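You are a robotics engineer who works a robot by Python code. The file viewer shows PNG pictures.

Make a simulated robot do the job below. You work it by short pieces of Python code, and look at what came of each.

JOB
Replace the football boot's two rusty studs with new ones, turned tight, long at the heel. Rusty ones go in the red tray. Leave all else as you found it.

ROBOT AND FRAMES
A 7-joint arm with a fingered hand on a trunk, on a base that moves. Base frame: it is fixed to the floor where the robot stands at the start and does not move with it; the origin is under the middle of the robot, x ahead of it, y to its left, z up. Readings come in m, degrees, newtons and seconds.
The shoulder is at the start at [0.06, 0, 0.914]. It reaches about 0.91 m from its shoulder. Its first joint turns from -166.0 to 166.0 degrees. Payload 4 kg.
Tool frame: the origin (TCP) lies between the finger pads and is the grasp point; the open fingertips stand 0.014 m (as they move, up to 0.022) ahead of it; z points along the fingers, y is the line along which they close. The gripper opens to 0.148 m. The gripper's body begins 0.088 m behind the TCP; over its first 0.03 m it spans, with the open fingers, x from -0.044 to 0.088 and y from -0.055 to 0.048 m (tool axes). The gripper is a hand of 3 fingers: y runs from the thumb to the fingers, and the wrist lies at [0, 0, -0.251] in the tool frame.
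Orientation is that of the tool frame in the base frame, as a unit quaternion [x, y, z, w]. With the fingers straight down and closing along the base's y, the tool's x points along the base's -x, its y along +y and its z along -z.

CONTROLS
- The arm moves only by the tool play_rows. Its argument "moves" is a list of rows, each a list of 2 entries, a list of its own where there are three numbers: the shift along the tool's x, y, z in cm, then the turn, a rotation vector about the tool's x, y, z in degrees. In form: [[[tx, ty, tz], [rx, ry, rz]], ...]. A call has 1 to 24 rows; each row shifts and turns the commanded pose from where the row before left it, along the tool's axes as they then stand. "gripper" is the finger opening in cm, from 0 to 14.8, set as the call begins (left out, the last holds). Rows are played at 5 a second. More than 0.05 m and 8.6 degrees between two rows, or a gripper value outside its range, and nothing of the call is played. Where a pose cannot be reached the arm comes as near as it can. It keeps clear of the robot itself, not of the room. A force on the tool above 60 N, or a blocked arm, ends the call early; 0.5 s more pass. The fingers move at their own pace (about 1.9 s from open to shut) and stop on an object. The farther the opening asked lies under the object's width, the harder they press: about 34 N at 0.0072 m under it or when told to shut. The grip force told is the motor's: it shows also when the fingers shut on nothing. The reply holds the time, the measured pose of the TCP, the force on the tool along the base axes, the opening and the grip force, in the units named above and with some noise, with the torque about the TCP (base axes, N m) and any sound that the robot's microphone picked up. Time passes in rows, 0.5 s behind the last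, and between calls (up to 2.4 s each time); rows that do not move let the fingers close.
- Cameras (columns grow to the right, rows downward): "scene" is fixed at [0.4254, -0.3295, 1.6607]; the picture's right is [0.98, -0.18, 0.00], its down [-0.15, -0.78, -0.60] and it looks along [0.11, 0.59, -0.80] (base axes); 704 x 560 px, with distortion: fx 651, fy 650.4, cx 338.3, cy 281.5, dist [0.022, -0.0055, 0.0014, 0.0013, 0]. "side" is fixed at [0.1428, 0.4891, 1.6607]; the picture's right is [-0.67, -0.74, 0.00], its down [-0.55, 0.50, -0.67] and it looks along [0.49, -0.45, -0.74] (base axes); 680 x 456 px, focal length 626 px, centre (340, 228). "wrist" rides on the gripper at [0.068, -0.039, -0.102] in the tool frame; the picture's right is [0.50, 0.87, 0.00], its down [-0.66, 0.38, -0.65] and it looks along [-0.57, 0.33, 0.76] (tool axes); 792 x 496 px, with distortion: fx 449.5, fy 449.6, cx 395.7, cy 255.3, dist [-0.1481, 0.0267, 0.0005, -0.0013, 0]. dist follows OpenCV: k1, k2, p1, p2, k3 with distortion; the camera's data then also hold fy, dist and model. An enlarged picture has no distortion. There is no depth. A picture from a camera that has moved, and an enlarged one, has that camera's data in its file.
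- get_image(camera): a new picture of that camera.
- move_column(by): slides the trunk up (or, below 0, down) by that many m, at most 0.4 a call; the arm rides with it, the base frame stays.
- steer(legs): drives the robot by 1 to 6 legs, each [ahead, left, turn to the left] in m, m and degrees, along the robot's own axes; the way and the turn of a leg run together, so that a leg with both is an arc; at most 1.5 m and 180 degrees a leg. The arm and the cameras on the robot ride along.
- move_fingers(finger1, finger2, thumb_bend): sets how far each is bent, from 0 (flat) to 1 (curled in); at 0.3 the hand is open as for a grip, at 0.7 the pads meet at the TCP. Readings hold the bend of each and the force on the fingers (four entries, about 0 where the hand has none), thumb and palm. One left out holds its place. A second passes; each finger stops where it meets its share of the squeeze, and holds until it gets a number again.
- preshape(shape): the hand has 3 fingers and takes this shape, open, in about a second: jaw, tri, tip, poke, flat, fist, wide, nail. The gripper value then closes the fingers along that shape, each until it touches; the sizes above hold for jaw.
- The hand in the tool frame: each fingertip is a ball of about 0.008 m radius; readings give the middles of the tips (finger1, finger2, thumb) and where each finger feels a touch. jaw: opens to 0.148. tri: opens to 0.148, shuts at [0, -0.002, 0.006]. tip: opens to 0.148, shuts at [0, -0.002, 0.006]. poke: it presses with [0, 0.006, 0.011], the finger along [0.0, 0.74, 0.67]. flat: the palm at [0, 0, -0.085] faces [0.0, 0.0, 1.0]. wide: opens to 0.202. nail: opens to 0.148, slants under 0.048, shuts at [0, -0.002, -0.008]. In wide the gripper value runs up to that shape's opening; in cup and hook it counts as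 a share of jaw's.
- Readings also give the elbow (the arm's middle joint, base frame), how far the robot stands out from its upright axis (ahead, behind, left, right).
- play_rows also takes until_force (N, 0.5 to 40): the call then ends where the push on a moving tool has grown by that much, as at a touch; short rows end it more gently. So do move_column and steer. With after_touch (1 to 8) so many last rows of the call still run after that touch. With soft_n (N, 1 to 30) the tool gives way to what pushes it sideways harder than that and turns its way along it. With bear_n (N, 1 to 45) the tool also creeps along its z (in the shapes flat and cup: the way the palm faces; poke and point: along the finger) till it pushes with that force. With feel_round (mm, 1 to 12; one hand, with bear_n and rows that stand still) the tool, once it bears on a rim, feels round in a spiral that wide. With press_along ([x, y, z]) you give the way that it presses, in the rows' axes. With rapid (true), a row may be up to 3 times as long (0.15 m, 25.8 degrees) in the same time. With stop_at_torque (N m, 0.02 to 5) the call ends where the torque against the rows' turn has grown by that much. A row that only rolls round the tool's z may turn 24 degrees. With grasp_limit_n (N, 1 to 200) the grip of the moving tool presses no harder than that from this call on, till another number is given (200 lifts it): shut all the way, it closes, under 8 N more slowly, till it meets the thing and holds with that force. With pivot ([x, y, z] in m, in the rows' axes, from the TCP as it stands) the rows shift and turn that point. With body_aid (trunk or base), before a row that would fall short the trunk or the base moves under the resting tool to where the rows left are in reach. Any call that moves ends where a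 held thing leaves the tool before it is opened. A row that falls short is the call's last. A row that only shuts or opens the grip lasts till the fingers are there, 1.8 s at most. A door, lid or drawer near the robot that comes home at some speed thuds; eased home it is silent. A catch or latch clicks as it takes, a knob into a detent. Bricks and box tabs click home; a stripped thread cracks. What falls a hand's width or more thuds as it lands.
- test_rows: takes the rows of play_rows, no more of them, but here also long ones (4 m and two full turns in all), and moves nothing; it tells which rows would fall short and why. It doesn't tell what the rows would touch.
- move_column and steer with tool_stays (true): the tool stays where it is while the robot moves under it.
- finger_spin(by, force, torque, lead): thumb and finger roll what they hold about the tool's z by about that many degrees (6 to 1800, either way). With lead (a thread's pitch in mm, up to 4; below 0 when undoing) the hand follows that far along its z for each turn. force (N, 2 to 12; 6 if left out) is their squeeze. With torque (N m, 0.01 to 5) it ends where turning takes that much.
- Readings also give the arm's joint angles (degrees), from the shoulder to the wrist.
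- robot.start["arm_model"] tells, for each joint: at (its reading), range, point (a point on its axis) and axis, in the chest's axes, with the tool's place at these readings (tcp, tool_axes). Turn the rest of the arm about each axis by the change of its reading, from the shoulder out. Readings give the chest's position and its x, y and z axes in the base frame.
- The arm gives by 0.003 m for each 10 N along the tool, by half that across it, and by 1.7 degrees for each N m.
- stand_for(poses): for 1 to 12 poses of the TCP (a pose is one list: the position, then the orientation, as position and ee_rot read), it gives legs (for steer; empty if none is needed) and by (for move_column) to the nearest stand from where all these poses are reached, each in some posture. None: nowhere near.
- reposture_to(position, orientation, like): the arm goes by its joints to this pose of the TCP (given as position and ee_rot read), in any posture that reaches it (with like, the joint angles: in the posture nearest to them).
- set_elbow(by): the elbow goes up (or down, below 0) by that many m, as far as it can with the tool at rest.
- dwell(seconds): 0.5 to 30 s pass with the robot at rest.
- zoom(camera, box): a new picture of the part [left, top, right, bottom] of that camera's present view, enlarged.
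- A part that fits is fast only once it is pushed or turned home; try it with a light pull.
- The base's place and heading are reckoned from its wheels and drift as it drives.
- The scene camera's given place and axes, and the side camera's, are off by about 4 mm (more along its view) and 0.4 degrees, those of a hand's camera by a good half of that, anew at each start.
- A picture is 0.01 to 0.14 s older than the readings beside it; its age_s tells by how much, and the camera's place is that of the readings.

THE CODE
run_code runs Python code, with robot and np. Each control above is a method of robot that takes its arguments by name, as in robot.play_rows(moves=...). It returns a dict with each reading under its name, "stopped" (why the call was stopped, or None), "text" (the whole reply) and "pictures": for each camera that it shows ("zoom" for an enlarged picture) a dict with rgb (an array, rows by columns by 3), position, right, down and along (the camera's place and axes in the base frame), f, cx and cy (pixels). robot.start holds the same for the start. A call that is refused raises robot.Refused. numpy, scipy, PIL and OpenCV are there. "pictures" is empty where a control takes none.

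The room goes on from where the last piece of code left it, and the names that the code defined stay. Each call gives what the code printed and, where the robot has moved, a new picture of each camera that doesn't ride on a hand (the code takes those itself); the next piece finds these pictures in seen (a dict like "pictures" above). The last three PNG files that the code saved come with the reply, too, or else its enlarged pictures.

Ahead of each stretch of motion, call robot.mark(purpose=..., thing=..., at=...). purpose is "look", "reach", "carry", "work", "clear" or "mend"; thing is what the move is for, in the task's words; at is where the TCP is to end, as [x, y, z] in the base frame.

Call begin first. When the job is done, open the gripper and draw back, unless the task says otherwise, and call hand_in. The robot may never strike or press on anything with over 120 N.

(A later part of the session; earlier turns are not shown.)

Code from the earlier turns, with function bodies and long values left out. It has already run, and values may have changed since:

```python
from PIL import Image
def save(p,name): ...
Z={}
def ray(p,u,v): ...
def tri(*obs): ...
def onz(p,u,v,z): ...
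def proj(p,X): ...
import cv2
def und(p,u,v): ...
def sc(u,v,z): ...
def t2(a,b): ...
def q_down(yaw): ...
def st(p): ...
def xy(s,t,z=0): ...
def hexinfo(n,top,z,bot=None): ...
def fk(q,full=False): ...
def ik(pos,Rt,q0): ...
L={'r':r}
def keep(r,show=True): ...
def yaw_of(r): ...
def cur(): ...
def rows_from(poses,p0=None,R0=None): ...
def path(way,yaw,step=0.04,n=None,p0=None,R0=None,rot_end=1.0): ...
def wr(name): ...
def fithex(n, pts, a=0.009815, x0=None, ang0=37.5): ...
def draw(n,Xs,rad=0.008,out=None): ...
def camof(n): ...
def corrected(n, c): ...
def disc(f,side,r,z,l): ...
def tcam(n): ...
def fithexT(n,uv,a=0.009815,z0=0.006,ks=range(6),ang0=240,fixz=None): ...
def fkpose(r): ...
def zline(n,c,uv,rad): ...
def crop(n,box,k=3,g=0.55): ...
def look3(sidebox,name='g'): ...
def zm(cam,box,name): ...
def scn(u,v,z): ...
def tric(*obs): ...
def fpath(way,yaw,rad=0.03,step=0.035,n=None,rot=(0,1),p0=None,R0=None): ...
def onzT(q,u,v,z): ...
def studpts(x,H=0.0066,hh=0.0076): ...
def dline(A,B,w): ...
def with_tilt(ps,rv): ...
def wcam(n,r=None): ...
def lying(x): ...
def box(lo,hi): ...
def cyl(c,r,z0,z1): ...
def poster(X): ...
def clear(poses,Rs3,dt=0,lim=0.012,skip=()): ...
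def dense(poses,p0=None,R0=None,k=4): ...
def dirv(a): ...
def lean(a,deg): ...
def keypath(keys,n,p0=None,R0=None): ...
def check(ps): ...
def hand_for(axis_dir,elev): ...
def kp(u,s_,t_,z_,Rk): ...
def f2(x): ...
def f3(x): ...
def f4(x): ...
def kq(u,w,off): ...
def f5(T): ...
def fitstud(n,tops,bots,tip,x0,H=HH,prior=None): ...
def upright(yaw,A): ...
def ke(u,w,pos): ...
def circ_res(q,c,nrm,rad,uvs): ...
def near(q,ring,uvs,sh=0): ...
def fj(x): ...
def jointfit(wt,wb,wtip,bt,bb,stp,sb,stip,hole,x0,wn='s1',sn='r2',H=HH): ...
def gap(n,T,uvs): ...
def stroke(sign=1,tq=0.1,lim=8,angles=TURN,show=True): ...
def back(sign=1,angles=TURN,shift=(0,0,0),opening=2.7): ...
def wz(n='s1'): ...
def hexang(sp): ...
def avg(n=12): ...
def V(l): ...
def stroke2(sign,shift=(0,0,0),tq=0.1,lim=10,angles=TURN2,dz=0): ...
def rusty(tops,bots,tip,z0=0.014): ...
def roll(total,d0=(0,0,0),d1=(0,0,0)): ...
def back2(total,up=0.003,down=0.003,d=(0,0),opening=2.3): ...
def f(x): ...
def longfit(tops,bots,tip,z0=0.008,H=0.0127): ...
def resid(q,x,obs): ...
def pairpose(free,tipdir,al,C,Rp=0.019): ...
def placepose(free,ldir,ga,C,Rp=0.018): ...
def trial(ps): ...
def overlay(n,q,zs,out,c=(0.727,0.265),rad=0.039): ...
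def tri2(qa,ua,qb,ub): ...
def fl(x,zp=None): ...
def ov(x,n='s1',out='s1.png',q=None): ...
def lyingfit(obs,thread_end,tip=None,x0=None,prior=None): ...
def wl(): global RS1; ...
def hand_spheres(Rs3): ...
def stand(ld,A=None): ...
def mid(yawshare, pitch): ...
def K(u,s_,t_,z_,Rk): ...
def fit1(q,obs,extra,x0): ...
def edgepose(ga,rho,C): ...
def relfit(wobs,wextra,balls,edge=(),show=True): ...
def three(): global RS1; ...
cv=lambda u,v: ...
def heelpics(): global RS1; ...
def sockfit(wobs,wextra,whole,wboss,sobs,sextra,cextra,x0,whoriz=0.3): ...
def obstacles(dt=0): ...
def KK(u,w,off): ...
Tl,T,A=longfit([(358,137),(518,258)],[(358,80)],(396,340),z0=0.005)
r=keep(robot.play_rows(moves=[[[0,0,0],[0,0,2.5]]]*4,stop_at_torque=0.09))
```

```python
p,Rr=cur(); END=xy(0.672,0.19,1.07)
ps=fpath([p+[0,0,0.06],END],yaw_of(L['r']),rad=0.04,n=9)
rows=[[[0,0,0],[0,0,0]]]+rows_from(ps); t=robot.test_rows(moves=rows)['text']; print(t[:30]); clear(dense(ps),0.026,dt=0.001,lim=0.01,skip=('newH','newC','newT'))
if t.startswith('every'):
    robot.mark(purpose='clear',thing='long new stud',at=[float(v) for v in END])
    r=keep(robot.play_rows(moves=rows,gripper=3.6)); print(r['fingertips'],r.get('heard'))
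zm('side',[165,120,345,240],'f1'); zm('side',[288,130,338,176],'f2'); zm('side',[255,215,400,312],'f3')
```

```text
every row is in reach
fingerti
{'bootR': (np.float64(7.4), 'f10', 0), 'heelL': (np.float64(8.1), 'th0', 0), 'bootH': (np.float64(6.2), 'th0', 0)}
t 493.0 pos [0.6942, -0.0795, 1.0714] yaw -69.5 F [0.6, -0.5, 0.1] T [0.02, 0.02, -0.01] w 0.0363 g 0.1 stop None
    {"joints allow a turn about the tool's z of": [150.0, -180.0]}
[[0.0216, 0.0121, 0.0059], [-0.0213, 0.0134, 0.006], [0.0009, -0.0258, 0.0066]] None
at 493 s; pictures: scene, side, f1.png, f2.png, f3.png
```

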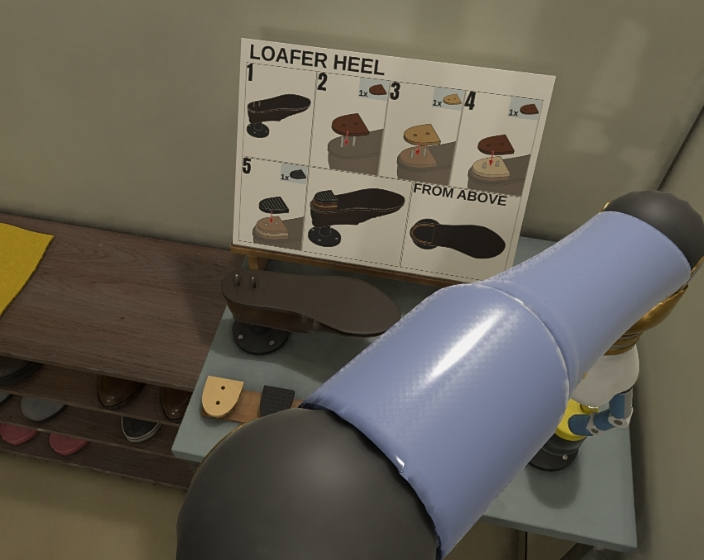

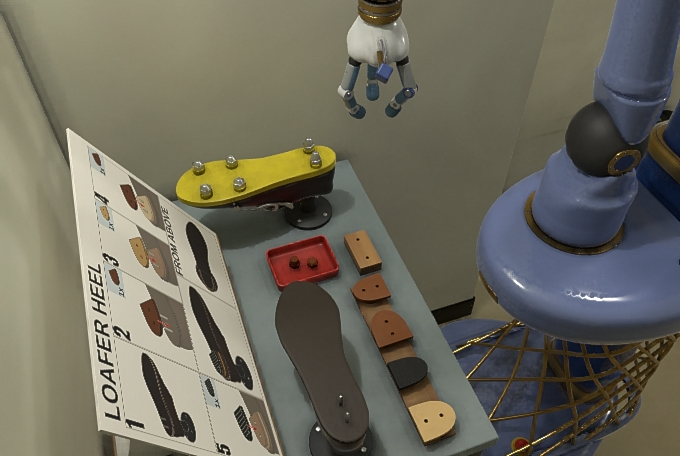

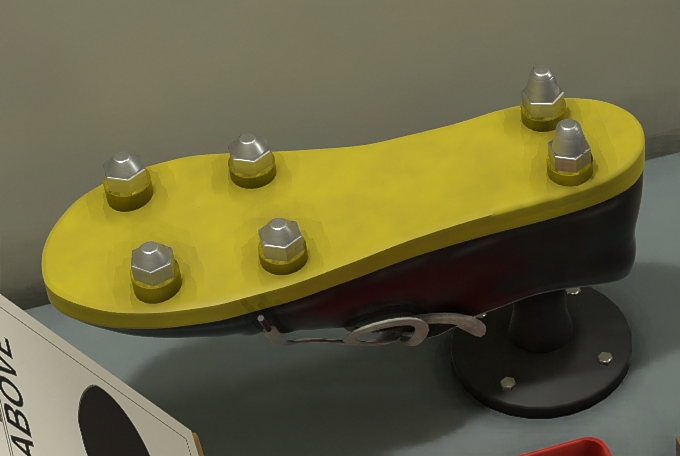

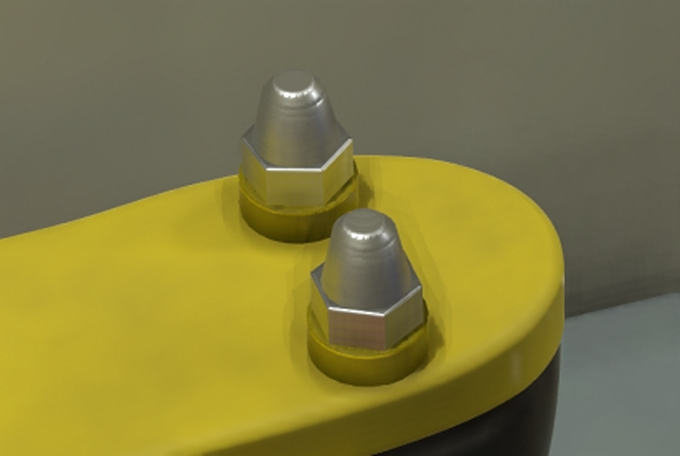

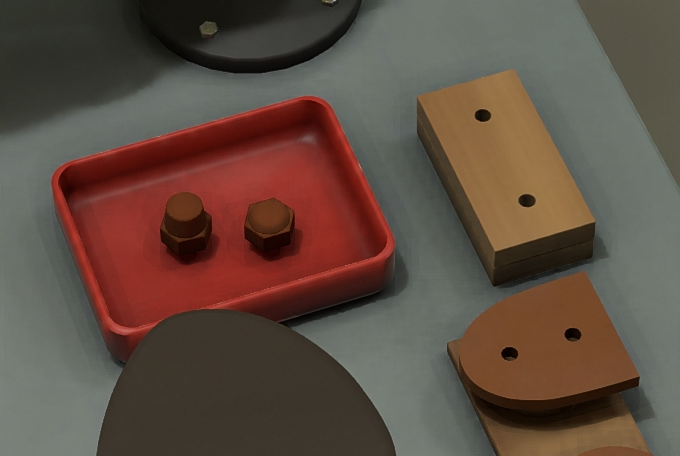

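```python
now=robot.get_image(camera='side')['pictures']['side']['rgb']; st0=robot.start['pictures']['side']['rgb']
a=np.asarray(st0)[120:456,150:510]; b=np.asarray(now)[120:456,150:510]
Image.fromarray(cv2.resize(np.hstack([a,b]),None,fx=2,fy=2,interpolation=cv2.INTER_CUBIC)).save('cmp.png')
zm('side',[182,150,256,204],'f1')
```

```text
at 493 s; pictures: cmp.png, f1.png
```

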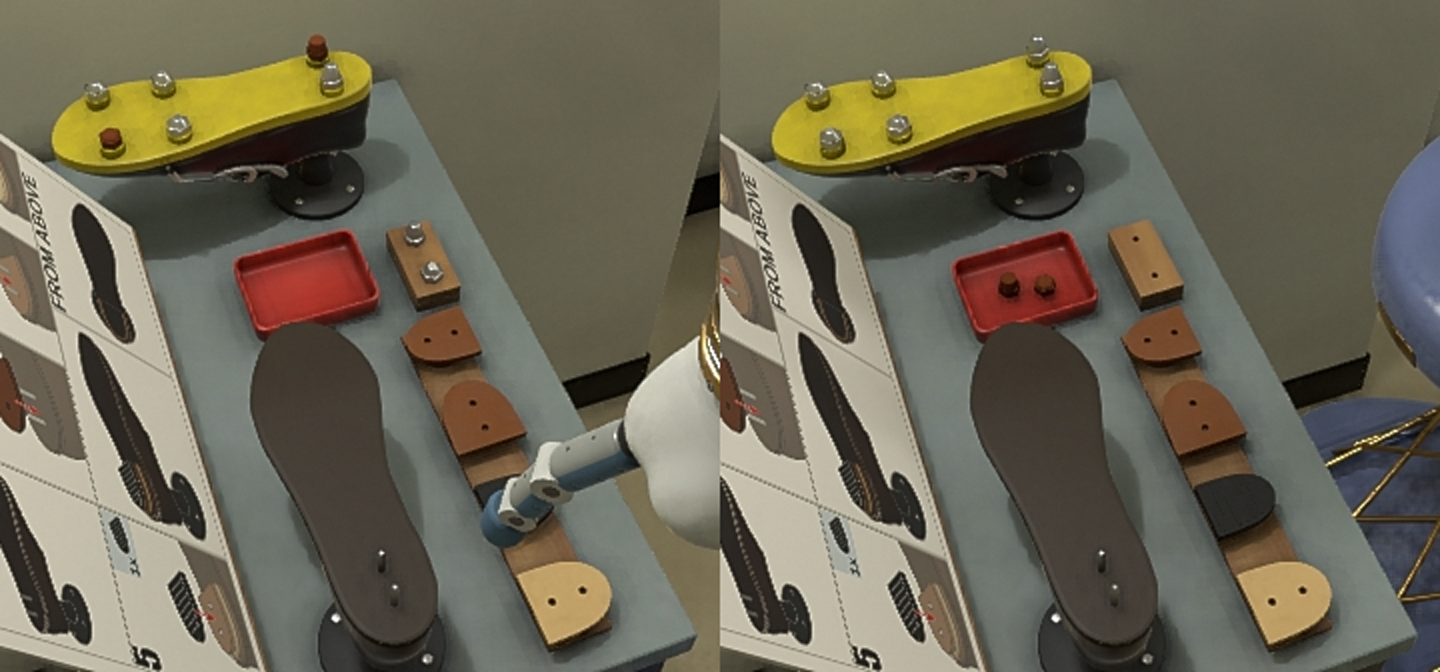

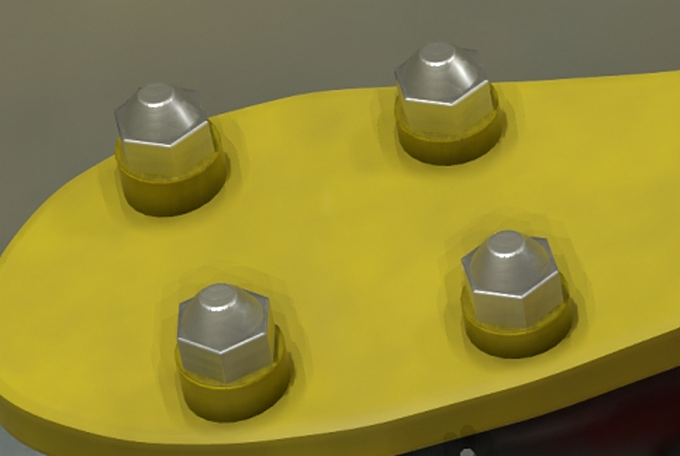

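Request:
hand_in()

```text
Handed in.
```

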